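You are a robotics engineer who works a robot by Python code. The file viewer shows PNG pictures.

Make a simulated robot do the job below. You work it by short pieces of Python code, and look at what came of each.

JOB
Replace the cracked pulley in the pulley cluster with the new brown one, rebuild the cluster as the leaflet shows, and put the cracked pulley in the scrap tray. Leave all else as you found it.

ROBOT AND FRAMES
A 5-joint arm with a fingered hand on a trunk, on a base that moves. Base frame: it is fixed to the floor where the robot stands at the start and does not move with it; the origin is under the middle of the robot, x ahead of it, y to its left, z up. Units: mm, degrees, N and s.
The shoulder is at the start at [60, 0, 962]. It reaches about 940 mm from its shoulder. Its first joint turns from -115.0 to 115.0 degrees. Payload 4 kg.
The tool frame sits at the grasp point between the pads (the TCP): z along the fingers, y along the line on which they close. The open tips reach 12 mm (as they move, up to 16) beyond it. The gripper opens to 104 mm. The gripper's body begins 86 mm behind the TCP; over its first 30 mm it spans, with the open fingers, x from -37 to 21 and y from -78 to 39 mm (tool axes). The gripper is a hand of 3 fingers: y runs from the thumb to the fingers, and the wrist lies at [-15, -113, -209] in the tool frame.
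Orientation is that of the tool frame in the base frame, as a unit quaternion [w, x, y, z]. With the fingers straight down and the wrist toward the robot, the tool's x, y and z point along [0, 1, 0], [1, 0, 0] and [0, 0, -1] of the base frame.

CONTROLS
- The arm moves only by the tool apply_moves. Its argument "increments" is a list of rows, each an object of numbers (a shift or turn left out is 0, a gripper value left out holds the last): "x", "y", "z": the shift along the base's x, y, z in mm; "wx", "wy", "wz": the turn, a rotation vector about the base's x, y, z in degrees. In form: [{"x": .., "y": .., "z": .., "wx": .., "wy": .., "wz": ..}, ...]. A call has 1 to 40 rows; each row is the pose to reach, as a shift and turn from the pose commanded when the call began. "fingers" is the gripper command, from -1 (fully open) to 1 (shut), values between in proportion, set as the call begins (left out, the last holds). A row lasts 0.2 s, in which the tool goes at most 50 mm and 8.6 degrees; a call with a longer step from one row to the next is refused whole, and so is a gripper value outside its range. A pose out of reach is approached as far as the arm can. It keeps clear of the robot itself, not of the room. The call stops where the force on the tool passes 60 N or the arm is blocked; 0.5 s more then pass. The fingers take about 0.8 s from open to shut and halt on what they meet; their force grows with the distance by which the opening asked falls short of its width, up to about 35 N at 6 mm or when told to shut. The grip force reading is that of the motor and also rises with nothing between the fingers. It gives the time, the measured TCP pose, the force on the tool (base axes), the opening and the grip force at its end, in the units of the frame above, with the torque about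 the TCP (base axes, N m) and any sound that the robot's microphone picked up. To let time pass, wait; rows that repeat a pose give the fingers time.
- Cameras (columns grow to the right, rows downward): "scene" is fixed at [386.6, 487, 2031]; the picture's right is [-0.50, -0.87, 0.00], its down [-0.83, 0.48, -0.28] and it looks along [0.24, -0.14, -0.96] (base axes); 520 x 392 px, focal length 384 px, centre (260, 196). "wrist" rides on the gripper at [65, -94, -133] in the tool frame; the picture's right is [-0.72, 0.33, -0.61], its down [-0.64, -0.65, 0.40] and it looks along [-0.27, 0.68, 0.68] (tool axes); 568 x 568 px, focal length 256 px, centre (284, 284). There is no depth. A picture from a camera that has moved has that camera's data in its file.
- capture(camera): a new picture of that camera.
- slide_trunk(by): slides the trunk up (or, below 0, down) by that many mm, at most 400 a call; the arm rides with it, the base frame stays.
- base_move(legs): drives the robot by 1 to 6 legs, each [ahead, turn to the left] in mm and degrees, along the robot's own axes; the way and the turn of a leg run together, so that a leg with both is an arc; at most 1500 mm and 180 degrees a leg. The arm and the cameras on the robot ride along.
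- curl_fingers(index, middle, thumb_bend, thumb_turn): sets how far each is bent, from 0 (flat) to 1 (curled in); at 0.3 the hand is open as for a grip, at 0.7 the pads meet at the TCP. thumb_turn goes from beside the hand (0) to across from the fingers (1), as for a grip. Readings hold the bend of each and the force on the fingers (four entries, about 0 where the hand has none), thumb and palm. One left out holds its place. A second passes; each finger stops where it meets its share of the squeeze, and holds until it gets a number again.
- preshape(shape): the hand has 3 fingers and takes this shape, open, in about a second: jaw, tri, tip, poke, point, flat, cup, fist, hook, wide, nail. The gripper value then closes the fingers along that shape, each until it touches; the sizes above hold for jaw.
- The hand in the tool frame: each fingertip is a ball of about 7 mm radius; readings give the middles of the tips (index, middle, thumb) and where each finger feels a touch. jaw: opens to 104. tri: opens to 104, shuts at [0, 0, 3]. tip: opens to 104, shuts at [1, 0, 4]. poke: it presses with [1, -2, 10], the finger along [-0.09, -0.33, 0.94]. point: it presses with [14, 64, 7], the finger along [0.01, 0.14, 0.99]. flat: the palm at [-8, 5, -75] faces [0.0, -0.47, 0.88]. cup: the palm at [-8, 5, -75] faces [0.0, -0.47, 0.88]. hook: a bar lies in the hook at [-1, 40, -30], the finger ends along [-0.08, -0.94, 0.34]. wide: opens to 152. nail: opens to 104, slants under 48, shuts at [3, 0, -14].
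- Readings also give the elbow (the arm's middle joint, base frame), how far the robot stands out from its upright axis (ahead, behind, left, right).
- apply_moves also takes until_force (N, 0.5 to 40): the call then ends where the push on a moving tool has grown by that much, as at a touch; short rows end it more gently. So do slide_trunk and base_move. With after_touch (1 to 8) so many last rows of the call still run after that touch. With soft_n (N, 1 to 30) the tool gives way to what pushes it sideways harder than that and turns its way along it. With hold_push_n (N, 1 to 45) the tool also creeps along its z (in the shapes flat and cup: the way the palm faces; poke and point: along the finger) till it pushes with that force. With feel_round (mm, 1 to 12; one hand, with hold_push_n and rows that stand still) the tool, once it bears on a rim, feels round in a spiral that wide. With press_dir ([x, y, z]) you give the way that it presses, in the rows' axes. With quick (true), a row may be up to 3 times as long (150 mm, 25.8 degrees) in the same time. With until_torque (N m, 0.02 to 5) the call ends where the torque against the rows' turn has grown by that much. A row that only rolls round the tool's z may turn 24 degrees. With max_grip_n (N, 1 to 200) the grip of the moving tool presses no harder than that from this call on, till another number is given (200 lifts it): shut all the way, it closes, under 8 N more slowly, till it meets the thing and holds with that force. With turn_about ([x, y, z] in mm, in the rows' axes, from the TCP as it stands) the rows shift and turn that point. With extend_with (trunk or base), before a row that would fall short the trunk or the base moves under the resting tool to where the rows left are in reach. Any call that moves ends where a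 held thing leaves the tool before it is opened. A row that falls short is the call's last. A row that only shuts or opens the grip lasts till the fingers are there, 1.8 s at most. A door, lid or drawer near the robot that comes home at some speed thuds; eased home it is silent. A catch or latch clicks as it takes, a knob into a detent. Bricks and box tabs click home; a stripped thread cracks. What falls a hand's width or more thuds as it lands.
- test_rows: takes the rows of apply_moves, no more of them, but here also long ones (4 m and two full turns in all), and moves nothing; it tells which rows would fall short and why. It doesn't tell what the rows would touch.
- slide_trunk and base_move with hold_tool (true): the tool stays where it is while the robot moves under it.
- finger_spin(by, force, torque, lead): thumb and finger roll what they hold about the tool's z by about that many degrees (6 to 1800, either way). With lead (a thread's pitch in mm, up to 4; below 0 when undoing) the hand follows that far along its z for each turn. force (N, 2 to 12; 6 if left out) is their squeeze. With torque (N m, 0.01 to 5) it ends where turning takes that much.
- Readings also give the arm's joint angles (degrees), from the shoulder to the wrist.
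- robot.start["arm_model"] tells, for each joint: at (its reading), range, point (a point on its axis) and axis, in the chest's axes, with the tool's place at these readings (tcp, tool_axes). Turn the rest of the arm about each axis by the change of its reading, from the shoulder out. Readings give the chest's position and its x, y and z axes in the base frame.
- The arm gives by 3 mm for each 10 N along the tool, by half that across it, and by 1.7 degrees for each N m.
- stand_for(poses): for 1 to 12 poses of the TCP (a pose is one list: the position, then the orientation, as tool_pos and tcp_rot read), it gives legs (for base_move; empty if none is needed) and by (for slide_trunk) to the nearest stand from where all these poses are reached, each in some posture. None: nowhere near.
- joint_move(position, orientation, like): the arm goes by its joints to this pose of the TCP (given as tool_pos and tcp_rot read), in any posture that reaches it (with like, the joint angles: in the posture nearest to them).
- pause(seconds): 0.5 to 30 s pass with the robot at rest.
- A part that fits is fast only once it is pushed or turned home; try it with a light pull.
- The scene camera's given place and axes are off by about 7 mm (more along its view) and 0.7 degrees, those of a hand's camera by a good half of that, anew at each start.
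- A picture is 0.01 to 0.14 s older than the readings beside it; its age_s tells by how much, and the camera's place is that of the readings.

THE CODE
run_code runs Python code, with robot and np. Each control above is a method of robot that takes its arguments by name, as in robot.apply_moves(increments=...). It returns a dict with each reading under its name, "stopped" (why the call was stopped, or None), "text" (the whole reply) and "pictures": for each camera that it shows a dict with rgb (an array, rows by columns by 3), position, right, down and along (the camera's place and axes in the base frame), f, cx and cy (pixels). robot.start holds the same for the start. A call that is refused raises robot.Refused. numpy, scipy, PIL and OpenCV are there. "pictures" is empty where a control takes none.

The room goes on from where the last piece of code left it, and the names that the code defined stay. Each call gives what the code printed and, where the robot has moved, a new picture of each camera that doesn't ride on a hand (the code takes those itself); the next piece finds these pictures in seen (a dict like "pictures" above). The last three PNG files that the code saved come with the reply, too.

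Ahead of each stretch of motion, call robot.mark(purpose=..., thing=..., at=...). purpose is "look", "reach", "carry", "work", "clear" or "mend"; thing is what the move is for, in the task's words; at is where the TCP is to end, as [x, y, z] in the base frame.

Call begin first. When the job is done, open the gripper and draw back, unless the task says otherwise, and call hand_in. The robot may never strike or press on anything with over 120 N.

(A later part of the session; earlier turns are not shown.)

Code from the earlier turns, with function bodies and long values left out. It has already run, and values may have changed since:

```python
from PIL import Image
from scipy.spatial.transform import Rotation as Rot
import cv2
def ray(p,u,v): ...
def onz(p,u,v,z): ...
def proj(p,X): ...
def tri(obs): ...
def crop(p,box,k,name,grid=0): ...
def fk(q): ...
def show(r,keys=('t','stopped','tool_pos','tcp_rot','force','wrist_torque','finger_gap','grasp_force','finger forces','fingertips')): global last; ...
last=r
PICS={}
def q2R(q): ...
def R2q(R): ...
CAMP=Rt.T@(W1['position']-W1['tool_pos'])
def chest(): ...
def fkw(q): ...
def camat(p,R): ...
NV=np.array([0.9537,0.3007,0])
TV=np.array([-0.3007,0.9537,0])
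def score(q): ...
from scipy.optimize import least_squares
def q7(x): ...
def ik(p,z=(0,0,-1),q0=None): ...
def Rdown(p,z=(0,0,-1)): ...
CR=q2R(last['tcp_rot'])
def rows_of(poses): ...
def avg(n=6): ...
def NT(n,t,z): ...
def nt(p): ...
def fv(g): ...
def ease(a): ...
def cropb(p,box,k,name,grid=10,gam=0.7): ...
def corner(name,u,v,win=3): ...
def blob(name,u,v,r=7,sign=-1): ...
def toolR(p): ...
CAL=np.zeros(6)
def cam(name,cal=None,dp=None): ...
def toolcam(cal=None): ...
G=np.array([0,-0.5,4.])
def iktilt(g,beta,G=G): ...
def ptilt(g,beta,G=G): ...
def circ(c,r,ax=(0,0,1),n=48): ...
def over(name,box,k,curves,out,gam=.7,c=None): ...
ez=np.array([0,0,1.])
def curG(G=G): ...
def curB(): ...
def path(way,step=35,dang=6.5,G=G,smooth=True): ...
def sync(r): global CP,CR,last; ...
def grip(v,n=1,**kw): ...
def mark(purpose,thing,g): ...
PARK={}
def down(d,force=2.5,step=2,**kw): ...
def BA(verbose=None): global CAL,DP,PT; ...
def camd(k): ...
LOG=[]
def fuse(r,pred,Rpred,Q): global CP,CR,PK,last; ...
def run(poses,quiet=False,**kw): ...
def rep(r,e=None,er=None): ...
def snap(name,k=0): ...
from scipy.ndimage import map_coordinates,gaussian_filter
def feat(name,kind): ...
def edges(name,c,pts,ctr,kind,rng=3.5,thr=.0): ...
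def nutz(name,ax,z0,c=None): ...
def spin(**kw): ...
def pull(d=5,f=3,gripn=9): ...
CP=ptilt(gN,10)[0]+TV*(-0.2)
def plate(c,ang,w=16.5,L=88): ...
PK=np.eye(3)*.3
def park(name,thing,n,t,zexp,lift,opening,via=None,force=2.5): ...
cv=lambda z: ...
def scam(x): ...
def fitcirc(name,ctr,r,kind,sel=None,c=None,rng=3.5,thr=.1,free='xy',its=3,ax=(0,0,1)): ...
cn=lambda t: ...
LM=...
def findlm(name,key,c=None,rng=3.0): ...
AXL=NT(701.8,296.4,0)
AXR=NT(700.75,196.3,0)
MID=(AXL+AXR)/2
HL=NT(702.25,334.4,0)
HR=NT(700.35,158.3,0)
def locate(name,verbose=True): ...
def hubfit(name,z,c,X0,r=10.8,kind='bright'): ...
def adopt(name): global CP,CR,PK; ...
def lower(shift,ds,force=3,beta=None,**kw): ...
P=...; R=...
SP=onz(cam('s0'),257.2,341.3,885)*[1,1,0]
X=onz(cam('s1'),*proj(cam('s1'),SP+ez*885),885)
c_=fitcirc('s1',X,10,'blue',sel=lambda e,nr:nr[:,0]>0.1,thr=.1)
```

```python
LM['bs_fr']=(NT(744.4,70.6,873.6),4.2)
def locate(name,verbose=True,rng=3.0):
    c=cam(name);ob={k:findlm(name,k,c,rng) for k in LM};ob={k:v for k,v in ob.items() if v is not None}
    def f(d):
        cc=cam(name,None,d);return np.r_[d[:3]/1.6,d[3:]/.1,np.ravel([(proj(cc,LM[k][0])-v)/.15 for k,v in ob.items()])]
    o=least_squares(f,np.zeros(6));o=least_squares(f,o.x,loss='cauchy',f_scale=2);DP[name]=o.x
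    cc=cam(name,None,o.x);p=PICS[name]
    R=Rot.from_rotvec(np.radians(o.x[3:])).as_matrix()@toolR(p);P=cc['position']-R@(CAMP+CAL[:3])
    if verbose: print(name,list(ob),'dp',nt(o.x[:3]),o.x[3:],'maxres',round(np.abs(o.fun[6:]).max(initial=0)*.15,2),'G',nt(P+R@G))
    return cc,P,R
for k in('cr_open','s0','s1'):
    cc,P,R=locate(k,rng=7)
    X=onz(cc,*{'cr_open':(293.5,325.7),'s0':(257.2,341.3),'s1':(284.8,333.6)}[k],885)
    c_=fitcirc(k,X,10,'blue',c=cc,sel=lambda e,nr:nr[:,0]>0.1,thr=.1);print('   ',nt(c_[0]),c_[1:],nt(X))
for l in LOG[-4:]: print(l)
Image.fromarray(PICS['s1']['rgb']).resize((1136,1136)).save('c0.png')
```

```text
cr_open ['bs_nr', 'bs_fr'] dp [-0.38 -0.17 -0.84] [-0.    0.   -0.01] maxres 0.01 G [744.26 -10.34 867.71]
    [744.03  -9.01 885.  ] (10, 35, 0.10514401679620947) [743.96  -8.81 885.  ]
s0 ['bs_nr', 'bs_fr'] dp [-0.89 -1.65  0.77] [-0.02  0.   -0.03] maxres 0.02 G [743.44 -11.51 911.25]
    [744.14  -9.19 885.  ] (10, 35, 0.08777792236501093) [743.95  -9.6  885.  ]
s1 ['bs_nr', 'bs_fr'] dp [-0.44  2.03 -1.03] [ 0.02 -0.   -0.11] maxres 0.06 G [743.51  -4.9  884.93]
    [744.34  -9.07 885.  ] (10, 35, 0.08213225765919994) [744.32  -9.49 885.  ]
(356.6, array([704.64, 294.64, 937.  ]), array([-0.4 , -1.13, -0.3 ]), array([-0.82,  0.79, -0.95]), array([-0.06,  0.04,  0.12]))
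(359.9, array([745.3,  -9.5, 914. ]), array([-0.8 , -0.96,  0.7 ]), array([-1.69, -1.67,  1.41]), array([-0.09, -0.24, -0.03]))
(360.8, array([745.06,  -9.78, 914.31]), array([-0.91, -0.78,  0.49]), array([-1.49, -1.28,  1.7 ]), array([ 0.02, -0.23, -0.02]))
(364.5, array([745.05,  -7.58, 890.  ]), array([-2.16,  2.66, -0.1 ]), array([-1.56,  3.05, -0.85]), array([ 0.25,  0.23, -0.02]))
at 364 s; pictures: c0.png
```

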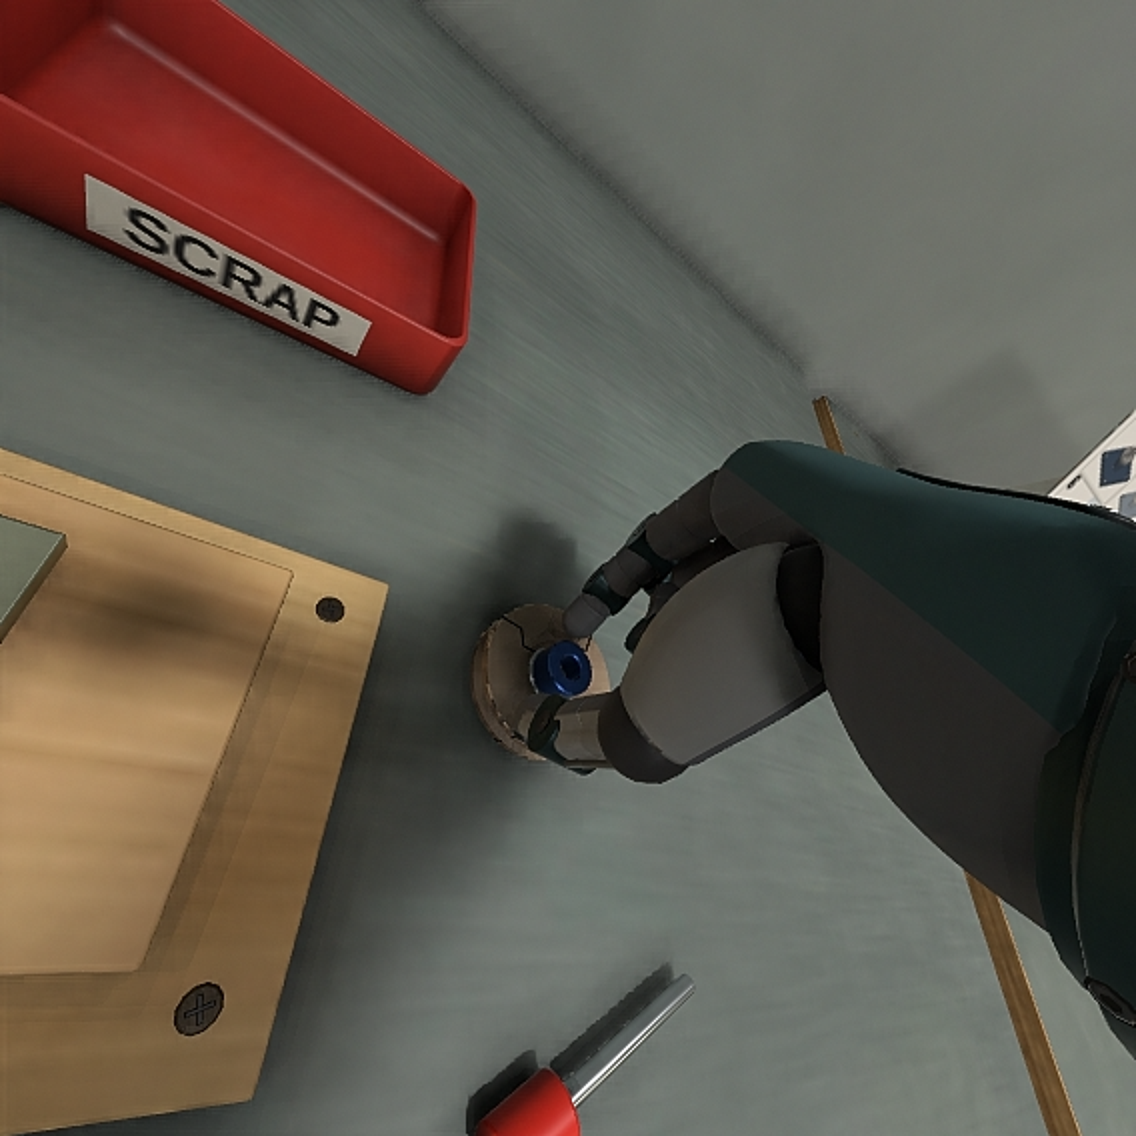

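```python
g=curG()+NT(0.6,-3.3,0)
r=run([ptilt(g-ez*d,0) for d in(0.5,2,3.5,5,6.5)],until_force=1.5)
snap('s2');cc,P,R=locate('s2',rng=6)
over('s2',(230,290,330,390),8,[circ(NT(744.2,-9.1,885),10)],'c0.png',c=cc)
```

```text
t=366.1 stop=stopped in row 5: the force on the tool changed by as much as was aske G=[744.67  -9.37 880.5 ] F=[-0.5  -0.58 -0.3 ] T=[ 0.01 -0.01 -0.01] gap=27.1 grip=11.9 ff=[4.4, 0.0, 0.0, 0.0, 4.4, 0.1] tips=[[1.3, 14.6, 2.2], [-9.0, -3.6, -51.0], [1.4, -14.3, 0.7]] innov=[0.16 1.58 0.62]
     {'touch': [[-0.6, 9.7, 1.9], None, [2.3, -8.8, 0.3]]}
s2 ['bs_nr', 'bs_fr'] dp [-0.18 -0.15 -0.43] [-0.   -0.   -0.04] maxres 0.03 G [744.42  -9.58 880.07]
at 366 s; pictures: scene, c0.png
```

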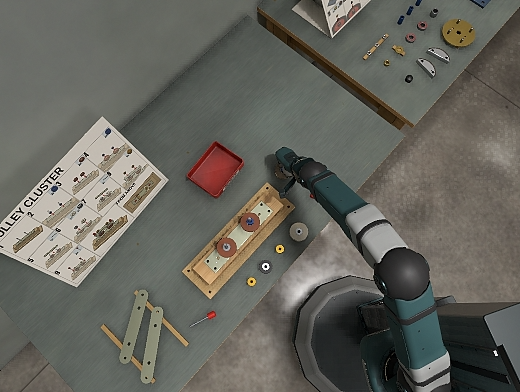

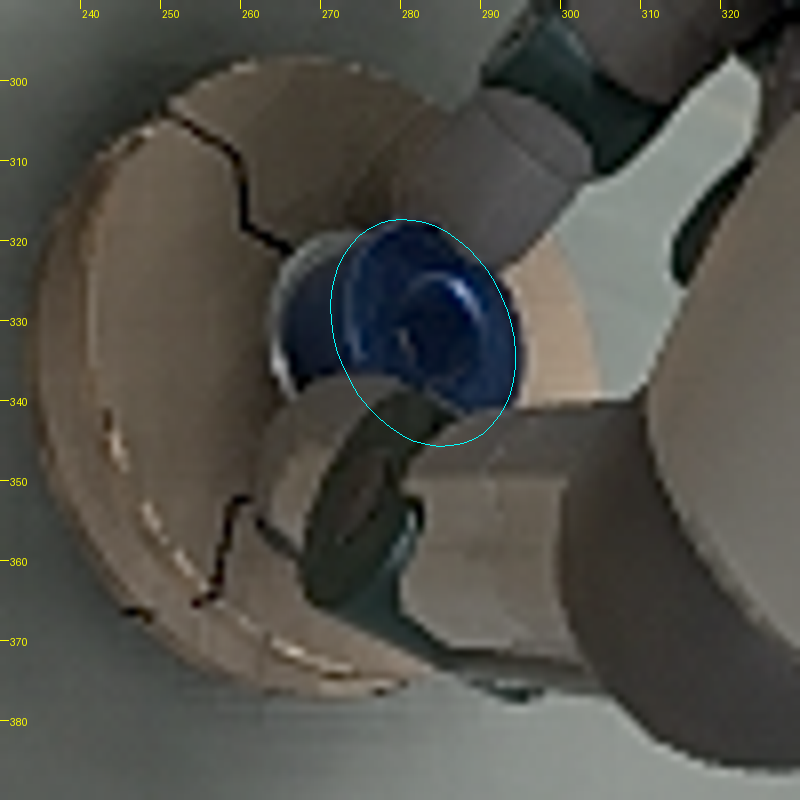

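```python
print(last['bend'],last['shape'])
r=grip(1,max_grip_n=10,n=3)
snap('s3')
mark('carry','blue spacer',AXL+ez*946)
P0=CP.copy();R0=CR.copy()
r=run([(P0+ez*d,R0) for d in(3,10,20)])
snap('s4')
cropb(PICS['s3'],(230,290,330,390),8,'c0.png');cropb(PICS['s4'],(230,290,330,390),8,'c1.png')
```

```text
[0.66, 0.95, 0.61, 1.0] tip
t=367.0 stop=None G=[744.79  -9.09 880.63] F=[-0.13 -0.07  1.3 ] T=[-0.02  0.02 -0.01] gap=19.3 grip=9.7 ff=[7.1, 0.1, 0.1, 0.0, 7.1, 0.0] tips=[[1.3, 14.4, 2.9], [-9.1, -3.2, -57.9], [0.7, -13.7, 1.5]] innov=[0.75 1.18 0.  ]
     {'mean force': [-0.11, 0.17, 0.36], 'touch': [[0.3, 9.9, 3.0], None, [0.9, -9.4, 2.5]]}
t=368.0 stop=None G=[744.77  -9.15 900.55] F=[-0.71  0.75  0.  ] T=[ 0.   -0.02 -0.02] gap=19.3 grip=10.0 ff=[7.3, 0.0, 0.1, 0.1, 7.4, 0.1] tips=[[0.2, 13.6, 3.0], [-9.3, -2.5, -59.0], [1.3, -14.1, 2.5]] innov=[-0.14 -0.22 -0.23]
     {'touch': [[0.4, 10.7, 2.4], None, [1.0, -8.6, 1.3]]}
at 368 s; pictures: scene, c0.png, c1.png
```

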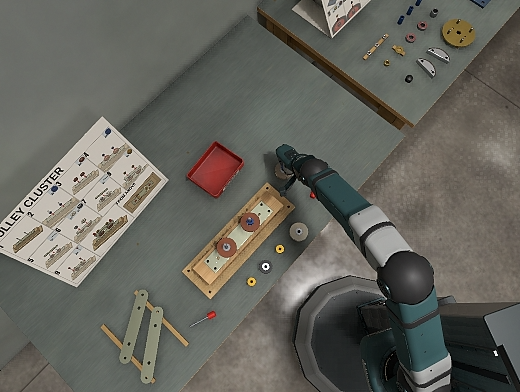

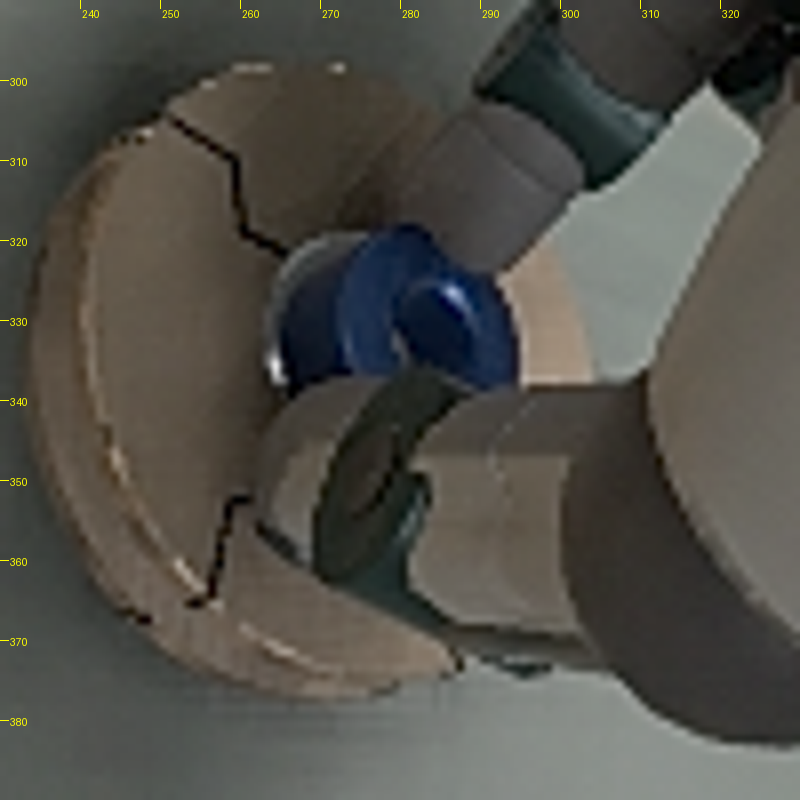

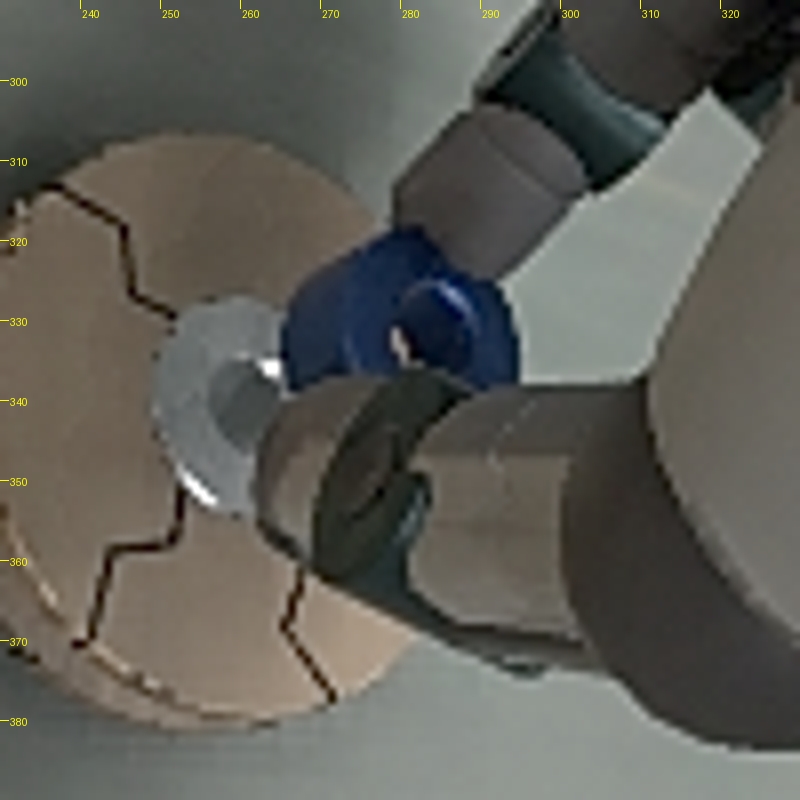

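```python
def inhand(name,uv,dz):
    c=toolcam();o,d=ray(c,*uv);return o+d*((G[2]-dz)-o[2])/d[2]
H=inhand('s4',(284.2,331.8),4.7);print(H)
def hover(ax,z,H,beta=0):
    R=ptilt(ax+ez*z,beta)[1];return ax+ez*z-(R@(H-G))*[1,1,0]
g=curG();h=hover(AXL,996,H)
r=run(path([(g+ez*50,0),(NT(730,90,1010),0),(NT(712,200,1025),0),(h+ez*28,0),(h,0)],step=42))
snap('s5');cc,P,R=locate('s5')
X=P+R@H;print('spacer',nt(X),'off',nt(AXL-X))
over('s5',(230,290,330,390),8,[circ(X,10),circ(X,4.7),circ(X-ez*10,10),circ(AXL+ez*984,4)],'c0.png',c=cc)
```

```text
[-0.6  -0.56 -0.7 ]
t=371.1 stop=None G=[701.68 296.65 995.09] F=[-0.3  -0.95  0.6 ] T=[-0.01  0.    0.  ] gap=19.0 grip=10.4 ff=[7.5, 0.0, 0.1, 0.0, 7.6, 0.1] tips=[[0.9, 13.8, 2.2], [-9.3, -2.5, -59.0], [-0.4, -14.0, 2.1]] innov=[-0.32 -0.82 -2.3 ]
     {'touch': [[0.2, 9.8, 2.9], None, [0.9, -9.0, 2.2]]}
s5 ['ps_nl', 'ps_fl', 'holeB', 'bs_nl', 'bs_fl', 'ps_nr', 'ps_fr', 'bs_nr'] dp [ 1.13  0.18 -0.25] [ 0.04 -0.04 -0.04] maxres 0.23 G [702.88 296.82 994.91]
spacer [702.88 296.21 999.6 ] off [  -1.1     0.18 -999.6 ]
at 371 s; pictures: scene, c0.png
```

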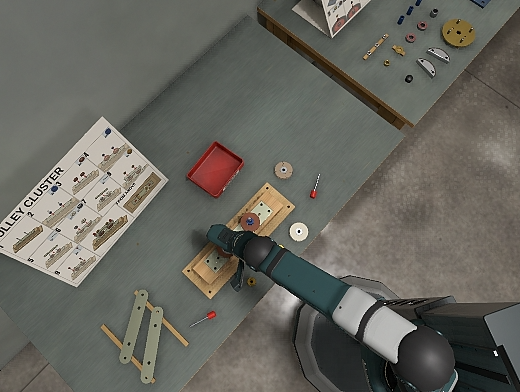

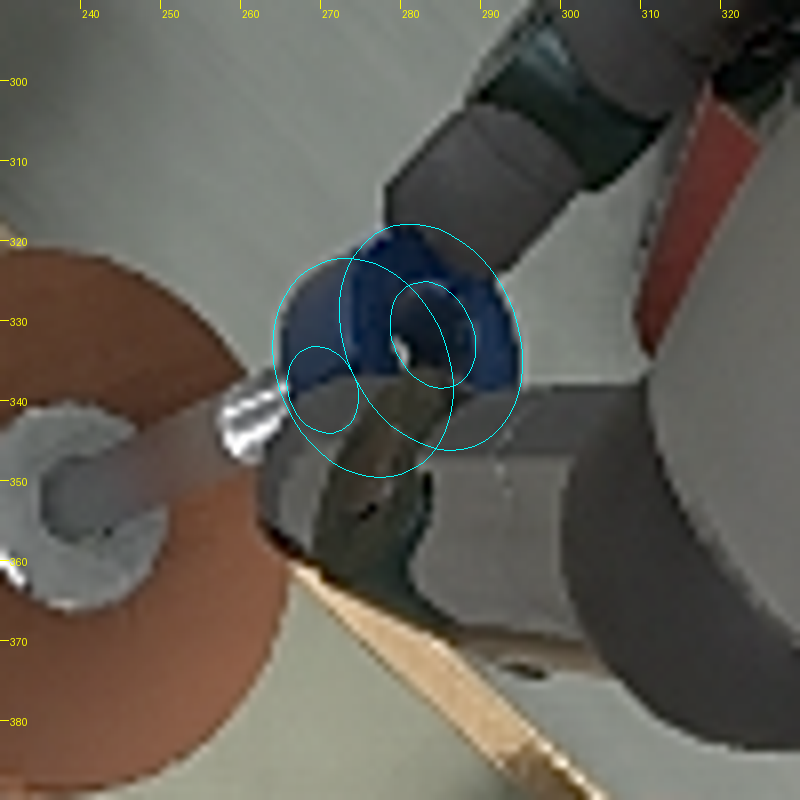

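```python
r=lower(NT(-1.0,0.2,0),[0.5,2,4,6,8,11,14,18],force=2.5,beta=0)
snap('s6');cc,P,R=locate('s6');X=P+R@H;print('off',nt(AXL-X))
over('s6',(230,290,330,390),8,[circ(X,10),circ(AXL+ez*984,4)],'c0.png',c=cc)
```

```text
t=373.0 stop=None G=[701.04 296.66 977.52] F=[0.64 1.37 0.1 ] T=[ 0.01 -0.03  0.  ] gap=18.4 grip=9.8 ff=[8.1, 0.0, 0.0, 0.0, 7.0, 0.0] tips=[[0.9, 13.8, 2.2], [-9.3, -2.5, -59.0], [-0.4, -14.0, 2.1]] innov=[ 1.38 -0.76  1.51]
     {'touch': [[0.0, 9.9, 3.0], None, [1.1, -9.0, 2.1]]}
s6 ['ps_nl', 'ps_fl', 'holeB', 'bs_nl', 'bs_fl', 'ps_nr', 'ps_fr', 'bs_nr'] dp [-0.09 -0.38  1.12] [ 0.03 -0.09 -0.09] maxres 0.13 G [701.08 296.11 978.81]
off [   0.7     0.88 -983.51]
at 373 s; pictures: scene, c0.png
```

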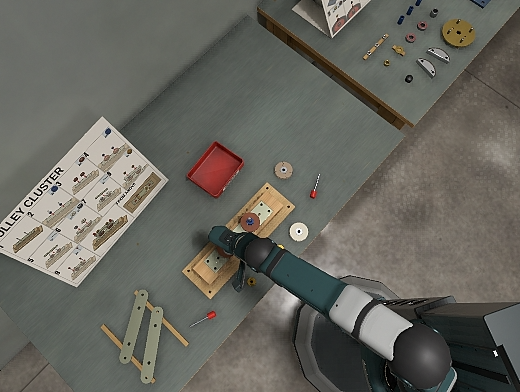

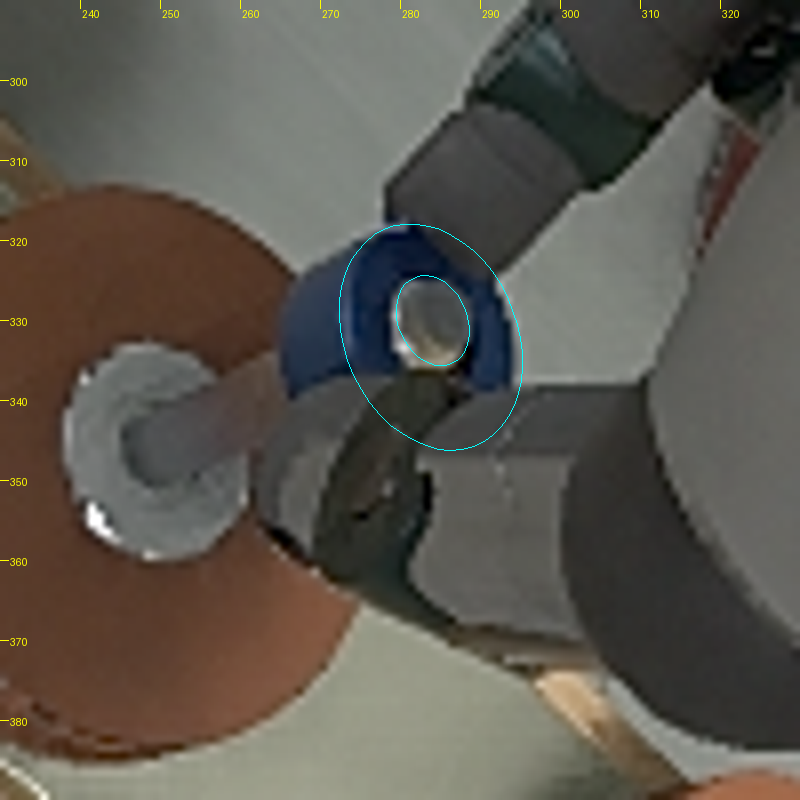

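```python
r=lower(NT(0.5,0.5,0),[5,10,15,20,25,28,31,33,35,37],force=3,beta=0)
snap('s7');cc,P,R=locate('s7')
if (P+R@G)[2]<948:
    mark('clear','blue spacer',curG())
    r=run([(CP+ez*.7,CR)],fingers=fv(40))
    snap('s8');cc,P,R=locate('s8')
    over('s8',(230,290,330,390),8,[circ(AXL+ez*949.6,10),circ(AXL+ez*939.6,10)],'c0.png',c=cc)
    mark('reach','middle plate',PARK['mid'])
    h=PARK['mid']*[1,1,0]
    r=run(path([(AXL+ez*1015,0),(NT(695,450,1005),0),(h+ez*935,0),(h+ez*910,0)],step=42))
    r=robot.preshape(shape='jaw');e=fuse(r,CP.copy(),CR.copy(),np.eye(3)*.01);rep(r,e)
    snap('p0',2)
```

```text
t=375.7 stop=stopped in row 10: the force on the tool changed by as much as was ask G=[701.58 297.   944.9 ] F=[-0.32 -0.01  1.  ] T=[ 0.03  0.01 -0.01] gap=18.3 grip=9.9 ff=[7.8, 0.3, 0.1, 0.0, 7.9, 0.1] tips=[[0.9, 13.8, 2.2], [-9.2, -1.4, -58.8], [-0.4, -14.0, 2.1]] innov=[ 0.38 -0.51  4.38]
     {'touch': [[-0.4, 9.4, 3.3], [-3.7, 2.6, -33.6], [1.3, -9.6, 2.9]]}
s7 ['ps_nl', 'ps_fl', 'holeB', 'bs_nl', 'bs_fl', 'ps_nr', 'ps_fr', 'bs_nr', 'bs_fr'] dp [ 0.03 -0.48  0.37] [ 0.08 -0.04 -0.07] maxres 2.97 G [701.68 296.54 945.31]
t=377.2 stop=None G=[701.71 296.87 945.6 ] F=[-0.03 -1.77  2.2 ] T=[0.03 0.01 0.01] gap=43.1 grip=0.0 ff=[0.0, 2.5, 0.1, 0.0, 0.0, 0.1] tips=[[-0.4, 28.1, 4.0], [-8.0, -2.7, -41.3], [0.2, -28.1, 1.8]] innov=[ 0.66 -0.66  0.  ]
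     {'touch': [None, [-4.7, 0.8, -32.7], None]}
s8 ['ps_nl', 'ps_fl', 'holeB', 'bs_nl', 'bs_fl', 'ps_nr', 'ps_fr', 'bs_nr', 'bs_fr'] dp [0.36 0.26 0.48] [ 0.14 -0.03 -0.13] maxres 2.84 G [702.12 297.19 946.08]
t=380.5 stop=None G=[681.97 635.35 909.72] F=[-0.8   0.46  0.1 ] T=[-0.01 -0.03  0.02] gap=43.1 grip=0.0 ff=[0.0, 0.1, 0.0, 0.1, 0.0, 0.1] tips=[[-0.4, 28.1, 4.0], [-8.4, -3.6, -47.3], [0.2, -28.1, 1.8]] innov=[-0.19 -0.31 -0.6 ]
t=381.4 stop=None G=[681.94 635.24 909.72] F=[ 0.34  0.42 -0.3 ] T=[-0.03  0.01  0.03] gap=91.9 grip=0.0 ff=[0.1, 0.0, 0.1, 0.0, 0.0, 0.0] tips=[[5.9, 57.1, 2.5], [-10.7, 51.8, 4.9], [-0.4, -57.8, 1.9]] innov=[-0.09 -0.42 -0.02]
at 381 s; pictures: scene, c0.png, p0.png
```

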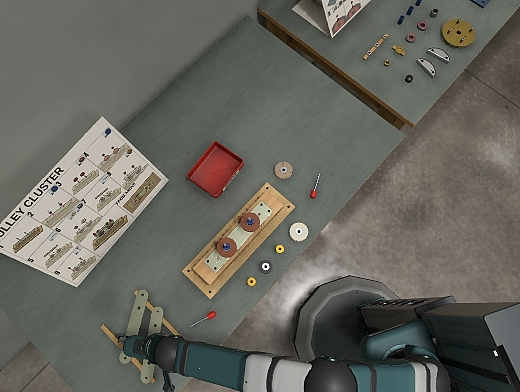

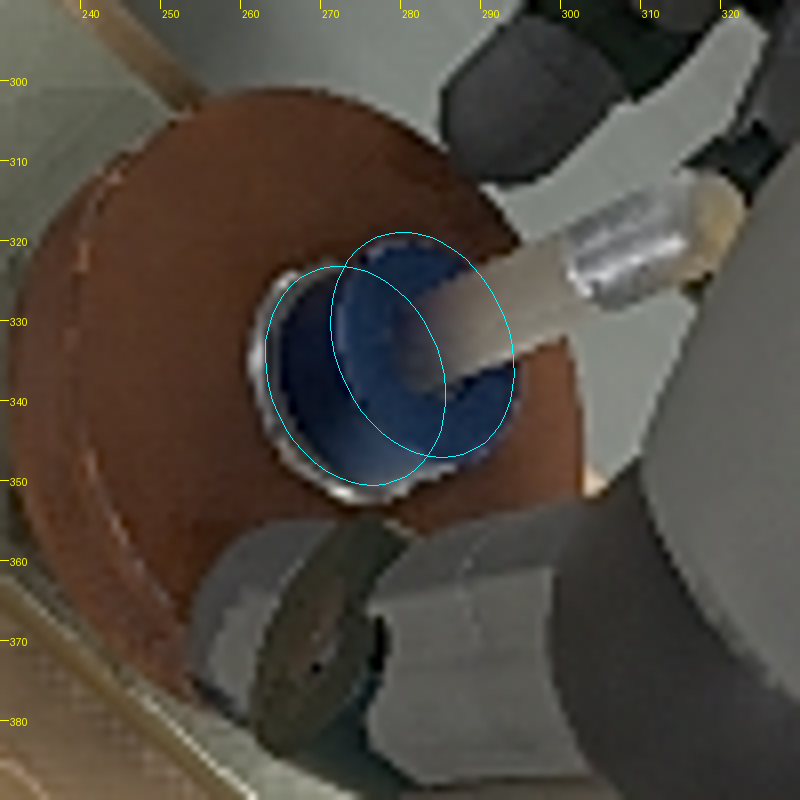

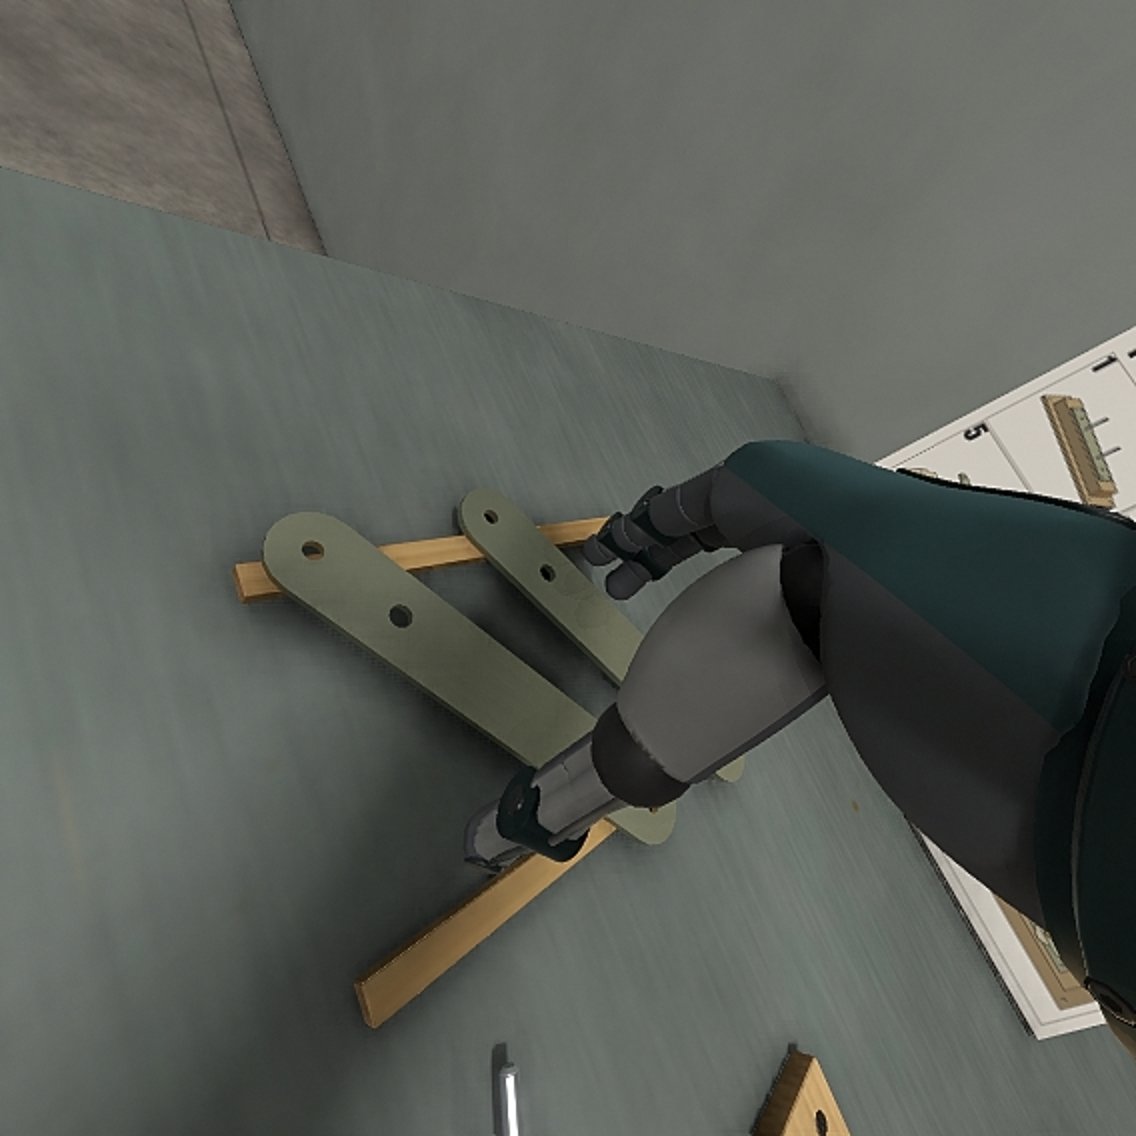

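```python
from scipy.optimize import minimize
def findhole(name,c,X,r,rng=3.0,ax=(0,0,1)):
    a=PICS[name]['rgb'].astype(float)+10;Lg=[cv2.GaussianBlur(np.log(a[...,i]),(0,0),.5) for i in range(3)]
    c0=proj(c,X);D=np.array([proj(c,P) for P in circ(X,r,ax,n=40)])[:-1]-c0;N=D/np.linalg.norm(D,axis=1)[:,None]
    def S(P): return np.array([map_coordinates(F,[P[:,1]-.5,P[:,0]-.5],order=1) for F in Lg]).T
    def sc(o,k=1.):
        i=S(c0+o+D*k-N*.8);e=S(c0+o+D*k+N*.8);m=np.median(S(c0+o+D*k+N*2.2),0)
        return np.sqrt(np.minimum(np.linalg.norm(i-m,axis=1),.8)+.02)-np.sqrt(np.minimum(np.linalg.norm(e-m,axis=1),.8)+.02)
    g=np.arange(-rng,rng+.01,.5);best=max(((sc(np.array([a_,b])).mean(),a_,b) for a_ in g for b in g))
    x0=np.array([best[1],best[2],1.])
    o=minimize(lambda x:-sc(x[:2],x[2]).mean(),x0,method='Nelder-Mead',options=dict(xatol=.02,fatol=1e-4,initial_simplex=x0+np.r_[[[0,0,0]],np.diag([.4,.4,.08])]))
    return c0+o.x[:2],round(-o.fun,2),round(o.x[2],2)
def platefit(name,c,ctr,u,level=False,holes=(88,50,-88),rng=5):
    """ctr: centre of top face, u: unit vector along the plate (to its left end)"""
    ctr=np.array(ctr,float);u=np.array(u,float)
    for it in range(2):
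        ob=[findhole(name,c,ctr+u*d,3.5 if abs(d)>60 else 4.5,rng if it==0 else 1.5) for d in holes]
        w_=np.cross(ez,u);w_/=np.linalg.norm(w_)
        def mk(x):
            v=u+w_*x[3]+ez*x[4];return ctr+x[:3],v/np.linalg.norm(v)
        def f(x):
            c_,v=mk(x);return np.r_[np.ravel([(proj(c,c_+v*d)-o[0])/.2 for d,o in zip(holes,ob)]),v[2]/(.001 if level else .03),x[:3]/5]
        o=least_squares(f,np.zeros(5));ctr,u=mk(o.x)
    print('  ',name,'holes',[(np.round(a,1).tolist(),b,k) for a,b,k in ob],'res',np.abs(o.fun[:2*len(holes)]*.2).max().round(2))
    return ctr,u
def ang(u): return np.degrees(np.arctan2(-u@NV,u@TV)),np.degrees(np.arcsin(u[2]))
for k,g in(('m1',None),('m4',None),('m5',None),('m7',None),('w47',None),('w48',None)):
    cc,P,R=locate(k,False);g=P+R@G;c_,u=platefit(k,cc,g+ez*3.5,TV,rng=7);print(k,nt(c_),np.round(ang(u),2),'in hand',R.T@(c_-P),R.T@u*100)
for k in('mid_open','top_open'):
    p=PICS[k];P,R=p['tool_pos'],p['R'];c_,u=platefit(k,cam(k),P+R@G+ez*3.5,R[:,0],level=True);print(k,nt(c_),np.round(ang(u),2),'in hand',R.T@(c_-P),R.T@u*100);PARK[k]=(c_,u)
c_,u=platefit('p0',cam('p0'),*PARK['mid_open'],level=True,holes=(88,50));print(nt(c_),ang(u))
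```

```text
m1 holes [([175.1, 248.4], np.float64(0.7), np.float64(1.1)), ([224.8, 287.9], np.float64(0.42), np.float64(1.02)), ([364.1, 398.9], np.float64(0.64), np.float64(1.11))] res 0.05
m1 [700.93 246.06 954.2 ] [-0.5   0.33] in hand [-0.1  -1.71  0.89] [99.99 -0.27  1.21]
   m4 holes [([178.6, 245.3], np.float64(0.69), np.float64(1.1)), ([228.3, 285.0], np.float64(0.43), np.float64(1.02)), ([367.0, 396.6], np.float64(0.61), np.float64(1.1))] res 0.11
m4 [700.47 245.65 954.14] [-0.41  0.39] in hand [-0.5   0.11 -1.42] [99.99 -0.41  1.08]
   m5 holes [([178.1, 245.9], np.float64(0.69), np.float64(1.11)), ([228.1, 285.7], np.float64(0.43), np.float64(1.04)), ([367.3, 397.6], np.float64(0.63), np.float64(1.13))] res 0.1
m5 [700.27 246.07 954.37] [-0.4   0.41] in hand [-0.61 -0.69 -1.75] [99.99 -0.44  1.05]
   m7 holes [([178.3, 244.7], np.float64(0.48), np.float64(1.08)), ([227.2, 285.2], np.float64(0.63), np.float64(1.03)), ([367.4, 400.0], np.float64(0.56), np.float64(1.09))] res 0.16
m7 [ 701.48  246.08 1008.45] [-1.63 -0.17] in hand [-0.03 -1.28 -1.71] [99.97  1.64  1.93]
   w47 holes [([176.1, 249.2], np.float64(0.7), np.float64(1.1)), ([226.0, 288.7], np.float64(0.41), np.float64(1.05)), ([365.2, 400.0], np.float64(0.59), np.float64(1.14))] res 0.11
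w47 [700.38 245.95 972.37] [-0.46  0.38] in hand [-0.9  -2.12  0.3 ] [99.99 -0.26  1.1 ]
   w48 holes [([173.4, 253.5], np.float64(0.5), np.float64(1.08)), ([224.8, 292.1], np.float64(0.62), np.float64(1.01)), ([367.0, 397.6], np.float64(0.58), np.float64(1.12))] res 0.12
w48 [ 699.94  244.33 1006.04] [ 1.32 -0.11] in hand [-1.55 -2.83  0.08] [99.92 -3.41  1.85]
   mid_open holes [([177.1, 246.3], np.float64(0.6), np.float64(1.1)), ([227.5, 287.0], np.float64(0.65), np.float64(1.03)), ([365.9, 398.1], np.float64(0.67), np.float64(1.14))] res 0.21
mid_open [681.53 634.39 874.26] [36.07  0.02] in hand [-0.58 -1.53 -1.46] [100.    -0.95  -0.03]
   top_open holes [([175.8, 247.2], np.float64(0.68), np.float64(1.1)), ([225.5, 288.0], np.float64(0.66), np.float64(1.03)), ([363.6, 400.7], np.float64(0.69), np.float64(1.12))] res 0.24
top_open [752.82 632.88 873.86] [31.99  0.03] in hand [-0.19 -2.46  0.29] [100.     0.45   0.21]
   p0 holes [([156.5, 275.3], np.float64(0.59), np.float64(1.09)), ([200.7, 308.3], np.float64(0.64), np.float64(1.03))] res 0.0
[680.36 634.64 874.79] (np.float64(36.12217256830232), np.float64(-6.5708290519078316e-06))
at 381 s; pictures: none, as the robot has not moved
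```

```python
c_,u=PARK['mid_open'];yv=np.cross(u,ez)
gP=c_*[1,1,0]+ez*869.8+yv*0.3;print(nt(gP),nt(yv))
r=run([(CP,CR)]+path([(gP+ez*22,0),(gP+ez*9,0)],step=10),fingers=fv(42))
snap('p1');p=PICS['p1'];P,R=p['tool_pos'],p['R']
c2,u2=platefit('p1',cam('p1'),c_,u,level=True);print(nt(c2),ang(u2),'in hand',R.T@(c2-P))
```

```text
[681.77 634.57 869.8 ] [ 0.81  0.59 -0.  ]
t=386.2 stop=None G=[681.8  634.82 878.88] F=[ 0.04 -0.22  0.8 ] T=[-0.02  0.02 -0.02] gap=42.2 grip=0.1 ff=[0.1, 0.1, 0.1, 0.0, 0.0, 0.0] tips=[[6.3, 27.5, 4.0], [-11.3, 27.7, 3.7], [-0.1, -28.3, 3.3]] innov=[0.12 1.09 0.3 ]
   p1 holes [([172.4, 253.3], np.float64(0.63), np.float64(1.09)), ([220.9, 291.7], np.float64(0.65), np.float64(1.03)), ([355.5, 397.9], np.float64(0.7), np.float64(1.14))] res 0.19
[681.97 634.6  874.24] (np.float64(36.03613527858311), np.float64(0.018154622080750096)) in hand [-0.28 -0.49  8.64]
at 386 s; pictures: scene
```

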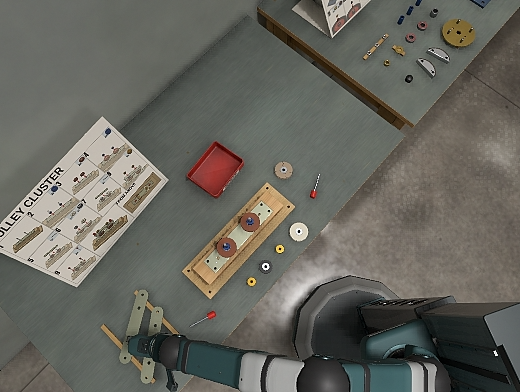

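```python
g=curG()
r=run([ptilt(g-ez*d,0) for d in(3,6,9.3)],until_force=4)
snap('p2');p=PICS['p2'];P,R=p['tool_pos'],p['R']
c2,u2=platefit('p2',cam('p2'),c2,u2,level=True);h=R.T@(c2-P);print('in hand',h)
if -2<h[2]<0.6:
    r=grip(1,max_grip_n=18,n=5)
    mark('carry','middle plate',MID+ez*949.5)
    P0=CP.copy();R0=CR.copy()
    r=run([(P0+ez*d,R0) for d in(3,10,22)])
    snap('p3');p=PICS['p3'];P,R=p['tool_pos'],p['R']
    c3,u3=platefit('p3',cam('p3'),c2+ez*22,u2,rng=7);HP,UP_=R.T@(c3-P),R.T@u3;print('in hand',HP,UP_*100)
    cropb(p,(120,205,400,440),4,'c0.png')
```

```text
t=387.2 stop=None G=[681.85 634.73 869.45] F=[0.95 0.02 0.2 ] T=[-0.01 -0.02  0.01] gap=42.2 grip=0.0 ff=[0.0, 0.0, 0.0, 0.0, 0.0, 0.0] tips=[[6.3, 27.5, 4.0], [-11.3, 27.7, 3.7], [-0.1, -28.3, 3.3]] innov=[ 0.21 -0.46 -0.58]
   p2 holes [([176.6, 245.1], np.float64(0.63), np.float64(1.11)), ([227.0, 285.7], np.float64(0.67), np.float64(1.04)), ([365.2, 396.8], np.float64(0.69), np.float64(1.14))] res 0.2
in hand [ 0.14 -0.86 -1.23]
t=388.9 stop=None G=[681.85 634.69 869.42] F=[-1.1  -0.49  0.  ] T=[0.03 0.02 0.04] gap=29.4 grip=17.8 ff=[10.5, 4.8, 0.0, 0.0, 15.4, 0.1] tips=[[4.7, 21.3, 4.1], [-10.8, 21.1, 2.8], [0.9, -22.7, 2.7]] innov=[ 0.01 -0.21 -0.15]
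     {'mean force': [-0.19, 0.14, -0.05], 'touch': [[5.1, 16.6, 3.3], [-11.1, 16.1, 2.7], [0.0, -18.0, 2.1]]}
t=389.9 stop=None G=[682.2  634.72 891.34] F=[-0.22 -0.35 -0.5 ] T=[-0.   -0.01 -0.01] gap=29.4 grip=18.1 ff=[10.5, 4.8, 0.0, 0.1, 15.4, 0.0] tips=[[4.7, 21.3, 4.1], [-10.8, 21.1, 2.8], [0.4, -23.3, 1.9]] innov=[ 1.99  0.15 -0.42]
     {'touch': [[4.9, 16.0, 4.7], [-10.6, 16.1, 2.5], [-0.1, -17.8, 3.3]]}
   p3 holes [([175.7, 247.0], np.float64(0.69), np.float64(1.1)), ([226.1, 286.9], np.float64(0.66), np.float64(1.03)), ([366.6, 397.9], np.float64(0.63), np.float64(1.13))] res 0.05
in hand [-0.07 -1.73 -1.44] [99.99 -0.98  1.16]
at 390 s; pictures: scene, c0.png
```

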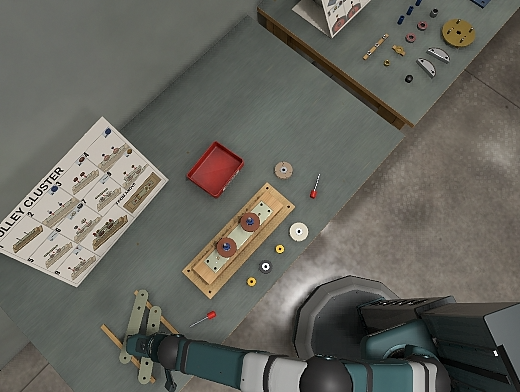

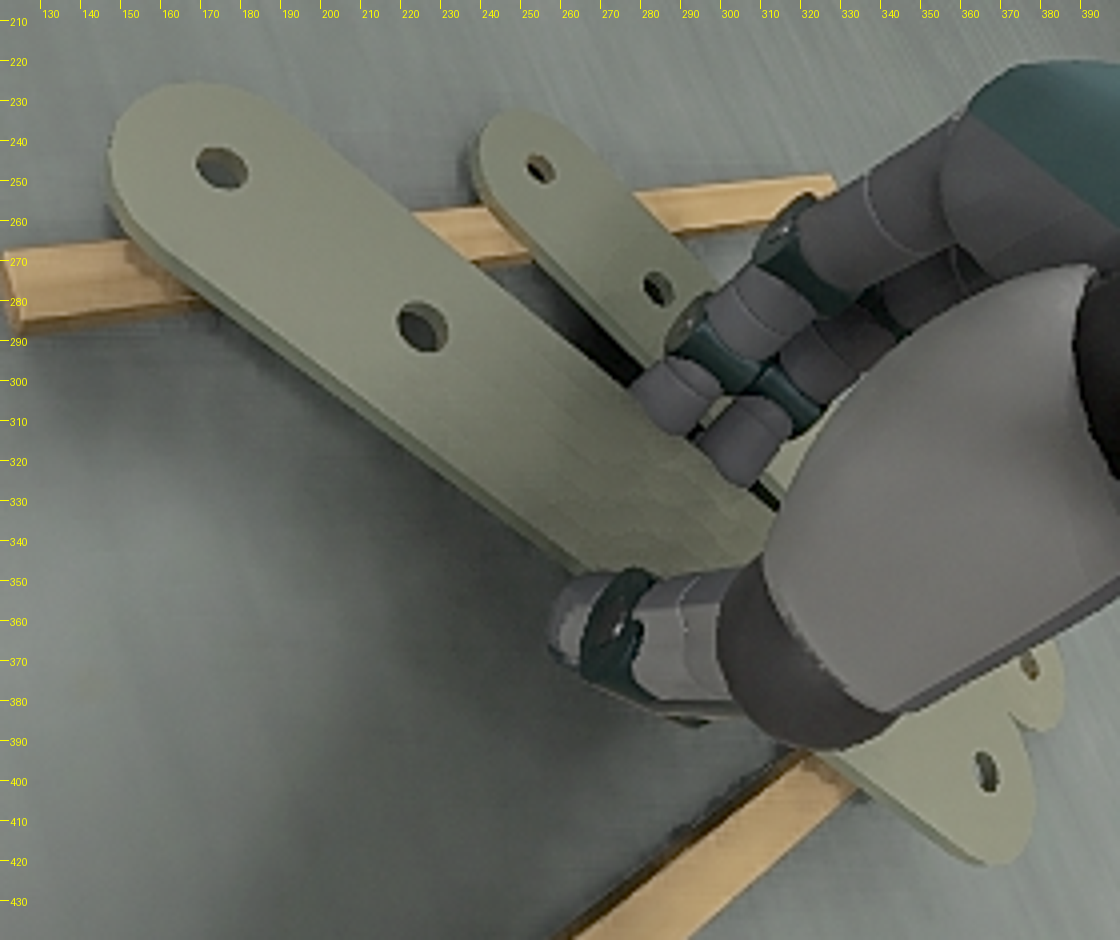

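```python
PT0=NT(700.9,246.1,0)
def platetarget(HP,UP_,z):
    best=None
    for b in np.arange(-6,6,.25):
        R=ptilt(MID+ez*z,b)[1];a=ang(R@UP_)[0]
        if best is None or abs(a+.5)<best[0]: best=(abs(a+.5),b,R)
    _,b,R=best;return PT0+ez*z-(R@(HP-G))*[1,1,0],b
h,b=platetarget(HP,UP_,992);print(nt(h),b)
r=run(path([(NT(682,625,950),0),(NT(695,480,1015),0),(h+ez*25,b),(h,b)],step=40))
snap('p4');cc,P,R=locate('p4')
c4,u4=platefit('p4',cc,P+R@HP,R@UP_);HP,UP_=R.T@(c4-P),R.T@u4
print(nt(c4),ang(u4),'off',nt(PT0-c4),'in hand',HP,UP_*100)
over('p4',(120,205,400,440),4,[circ(AXL+ez*984,4),circ(AXR+ez*984,4),circ(AXL+ez*c4[2],4.5),circ(HL+ez*c4[2],3.5),circ(HR+ez*c4[2],3.5)],'c0.png',c=cc)
```

```text
[702.11 246.26 992.  ] -1.25
t=393.7 stop=None G=[702.2  246.54 991.56] F=[-1.12  1.09 -0.2 ] T=[ 0.03 -0.01  0.  ] gap=29.4 grip=17.8 ff=[10.5, 4.8, 0.1, 0.0, 15.3, 0.1] tips=[[4.7, 21.3, 4.1], [-10.8, 21.1, 2.8], [-0.5, -22.0, 1.2]] innov=[ 0.25  0.7  -1.1 ]
     {'touch': [[4.9, 15.9, 4.2], [-11.3, 17.0, 3.4], [0.0, -17.8, 3.0]]}
p4 ['ps_nl', 'ps_fl', 'holeB', 'ps_nr', 'ps_fr', 'bs_nr'] dp [-0.43  1.14 -0.91] [ 0.01  0.03 -0.06] maxres 0.18 G [701.63 247.62 990.58]
   p4 holes [([175.7, 246.9], np.float64(0.5), np.float64(1.08)), ([226.3, 287.1], np.float64(0.66), np.float64(1.02)), ([367.0, 397.9], np.float64(0.56), np.float64(1.14))] res 0.12
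[700.12 247.35 996.5 ] (np.float64(-0.3796655254166328), np.float64(0.7362762822502691)) off [   0.76   -1.26 -996.5 ] in hand [-0.17 -2.01 -1.91] [99.99 -1.25  0.92]
at 394 s; pictures: scene, c0.png
```

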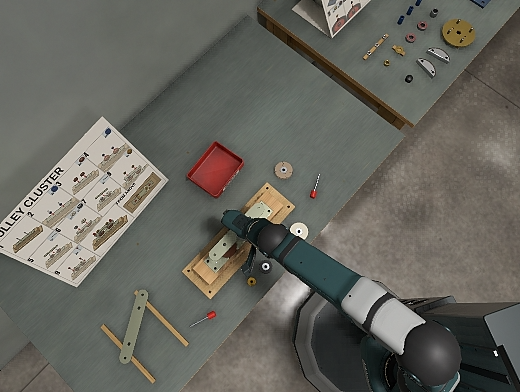

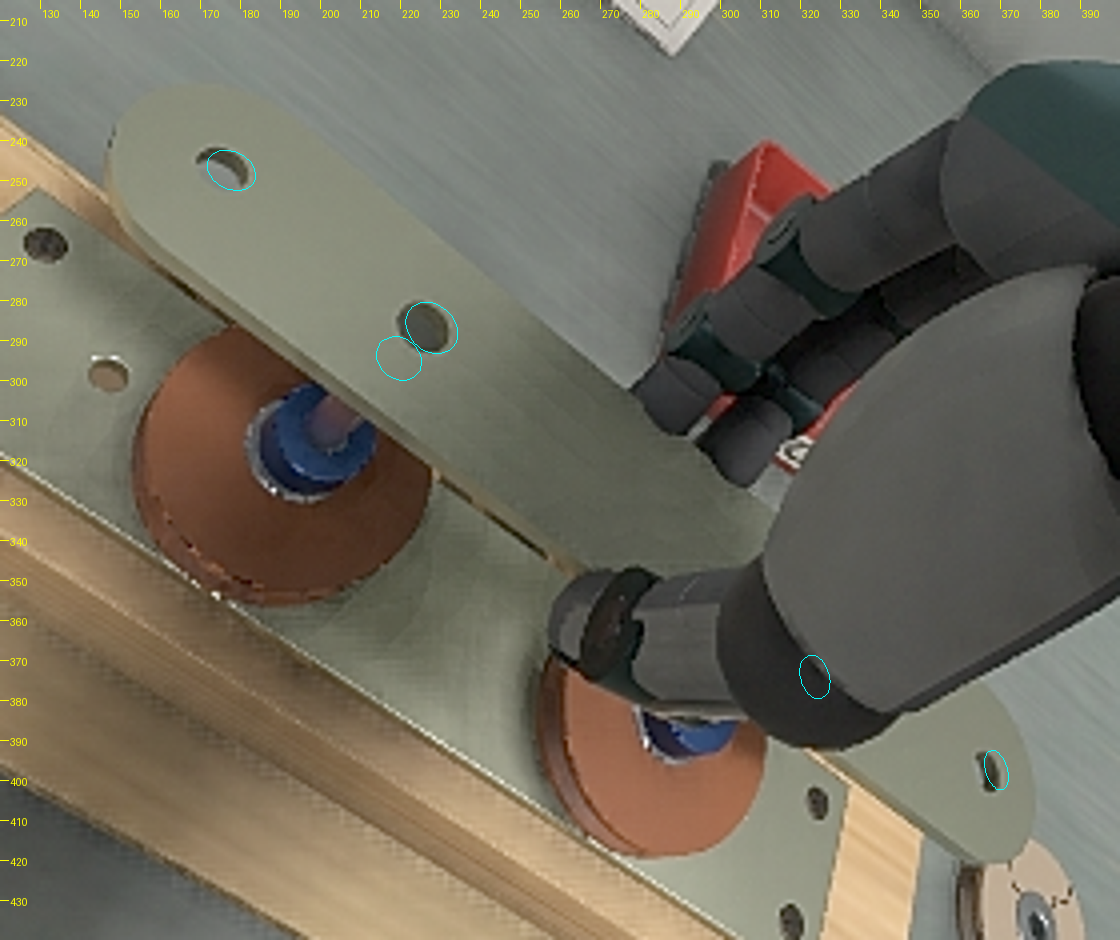

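```python
def platecheck(name):
    global HP,UP_
    snap(name);cc,P,R=locate(name)
    c4,u4=platefit(name,cc,P+R@HP,R@UP_);HP,UP_=R.T@(c4-P),R.T@u4
    print(nt(c4),np.round(ang(u4),2),'off',nt(PT0-c4)[:2],'in hand',HP,UP_*100)
    over(name,(120,205,400,440),4,[circ(AXL+ez*984,4),circ(AXR+ez*984,4)],'c0.png',c=cc)
    return c4,u4
r=lower(NT(0.65,-0.9,0),[0.5,2,4,6,8,10,12,14,16],force=2.0,beta=-1.25)
c4,u4=platecheck('p5')
```

```text
t=395.8 stop=None G=[702.41 245.81 975.81] F=[ 0.54  0.04 -0.7 ] T=[ 0.02 -0.03  0.01] gap=29.3 grip=17.9 ff=[10.6, 4.9, 0.1, 0.1, 15.4, 0.0] tips=[[4.7, 21.3, 4.1], [-10.8, 21.1, 2.8], [-0.5, -22.0, 1.2]] innov=[-1.47  0.58  0.84]
     {'touch': [[5.7, 15.9, 4.3], [-11.2, 17.3, 2.9], [-0.5, -18.1, 3.2]]}
p5 ['ps_nl', 'ps_fl', 'holeB', 'ps_nr', 'ps_fr', 'bs_nr'] dp [-0.39  0.01  1.53] [-0.03  0.02 -0.05] maxres 0.26 G [701.91 245.69 977.33]
   p5 holes [([175.9, 247.0], np.float64(0.5), np.float64(1.08)), ([226.4, 287.1], np.float64(0.36), np.float64(1.02)), ([367.1, 397.6], np.float64(0.59), np.float64(1.09))] res 0.11
[700.65 245.35 983.12] [-0.39  0.57] off [0.22 0.74] in hand [-0.24 -1.77 -1.79] [99.99 -1.28  1.09]
at 396 s; pictures: scene, c0.png
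```

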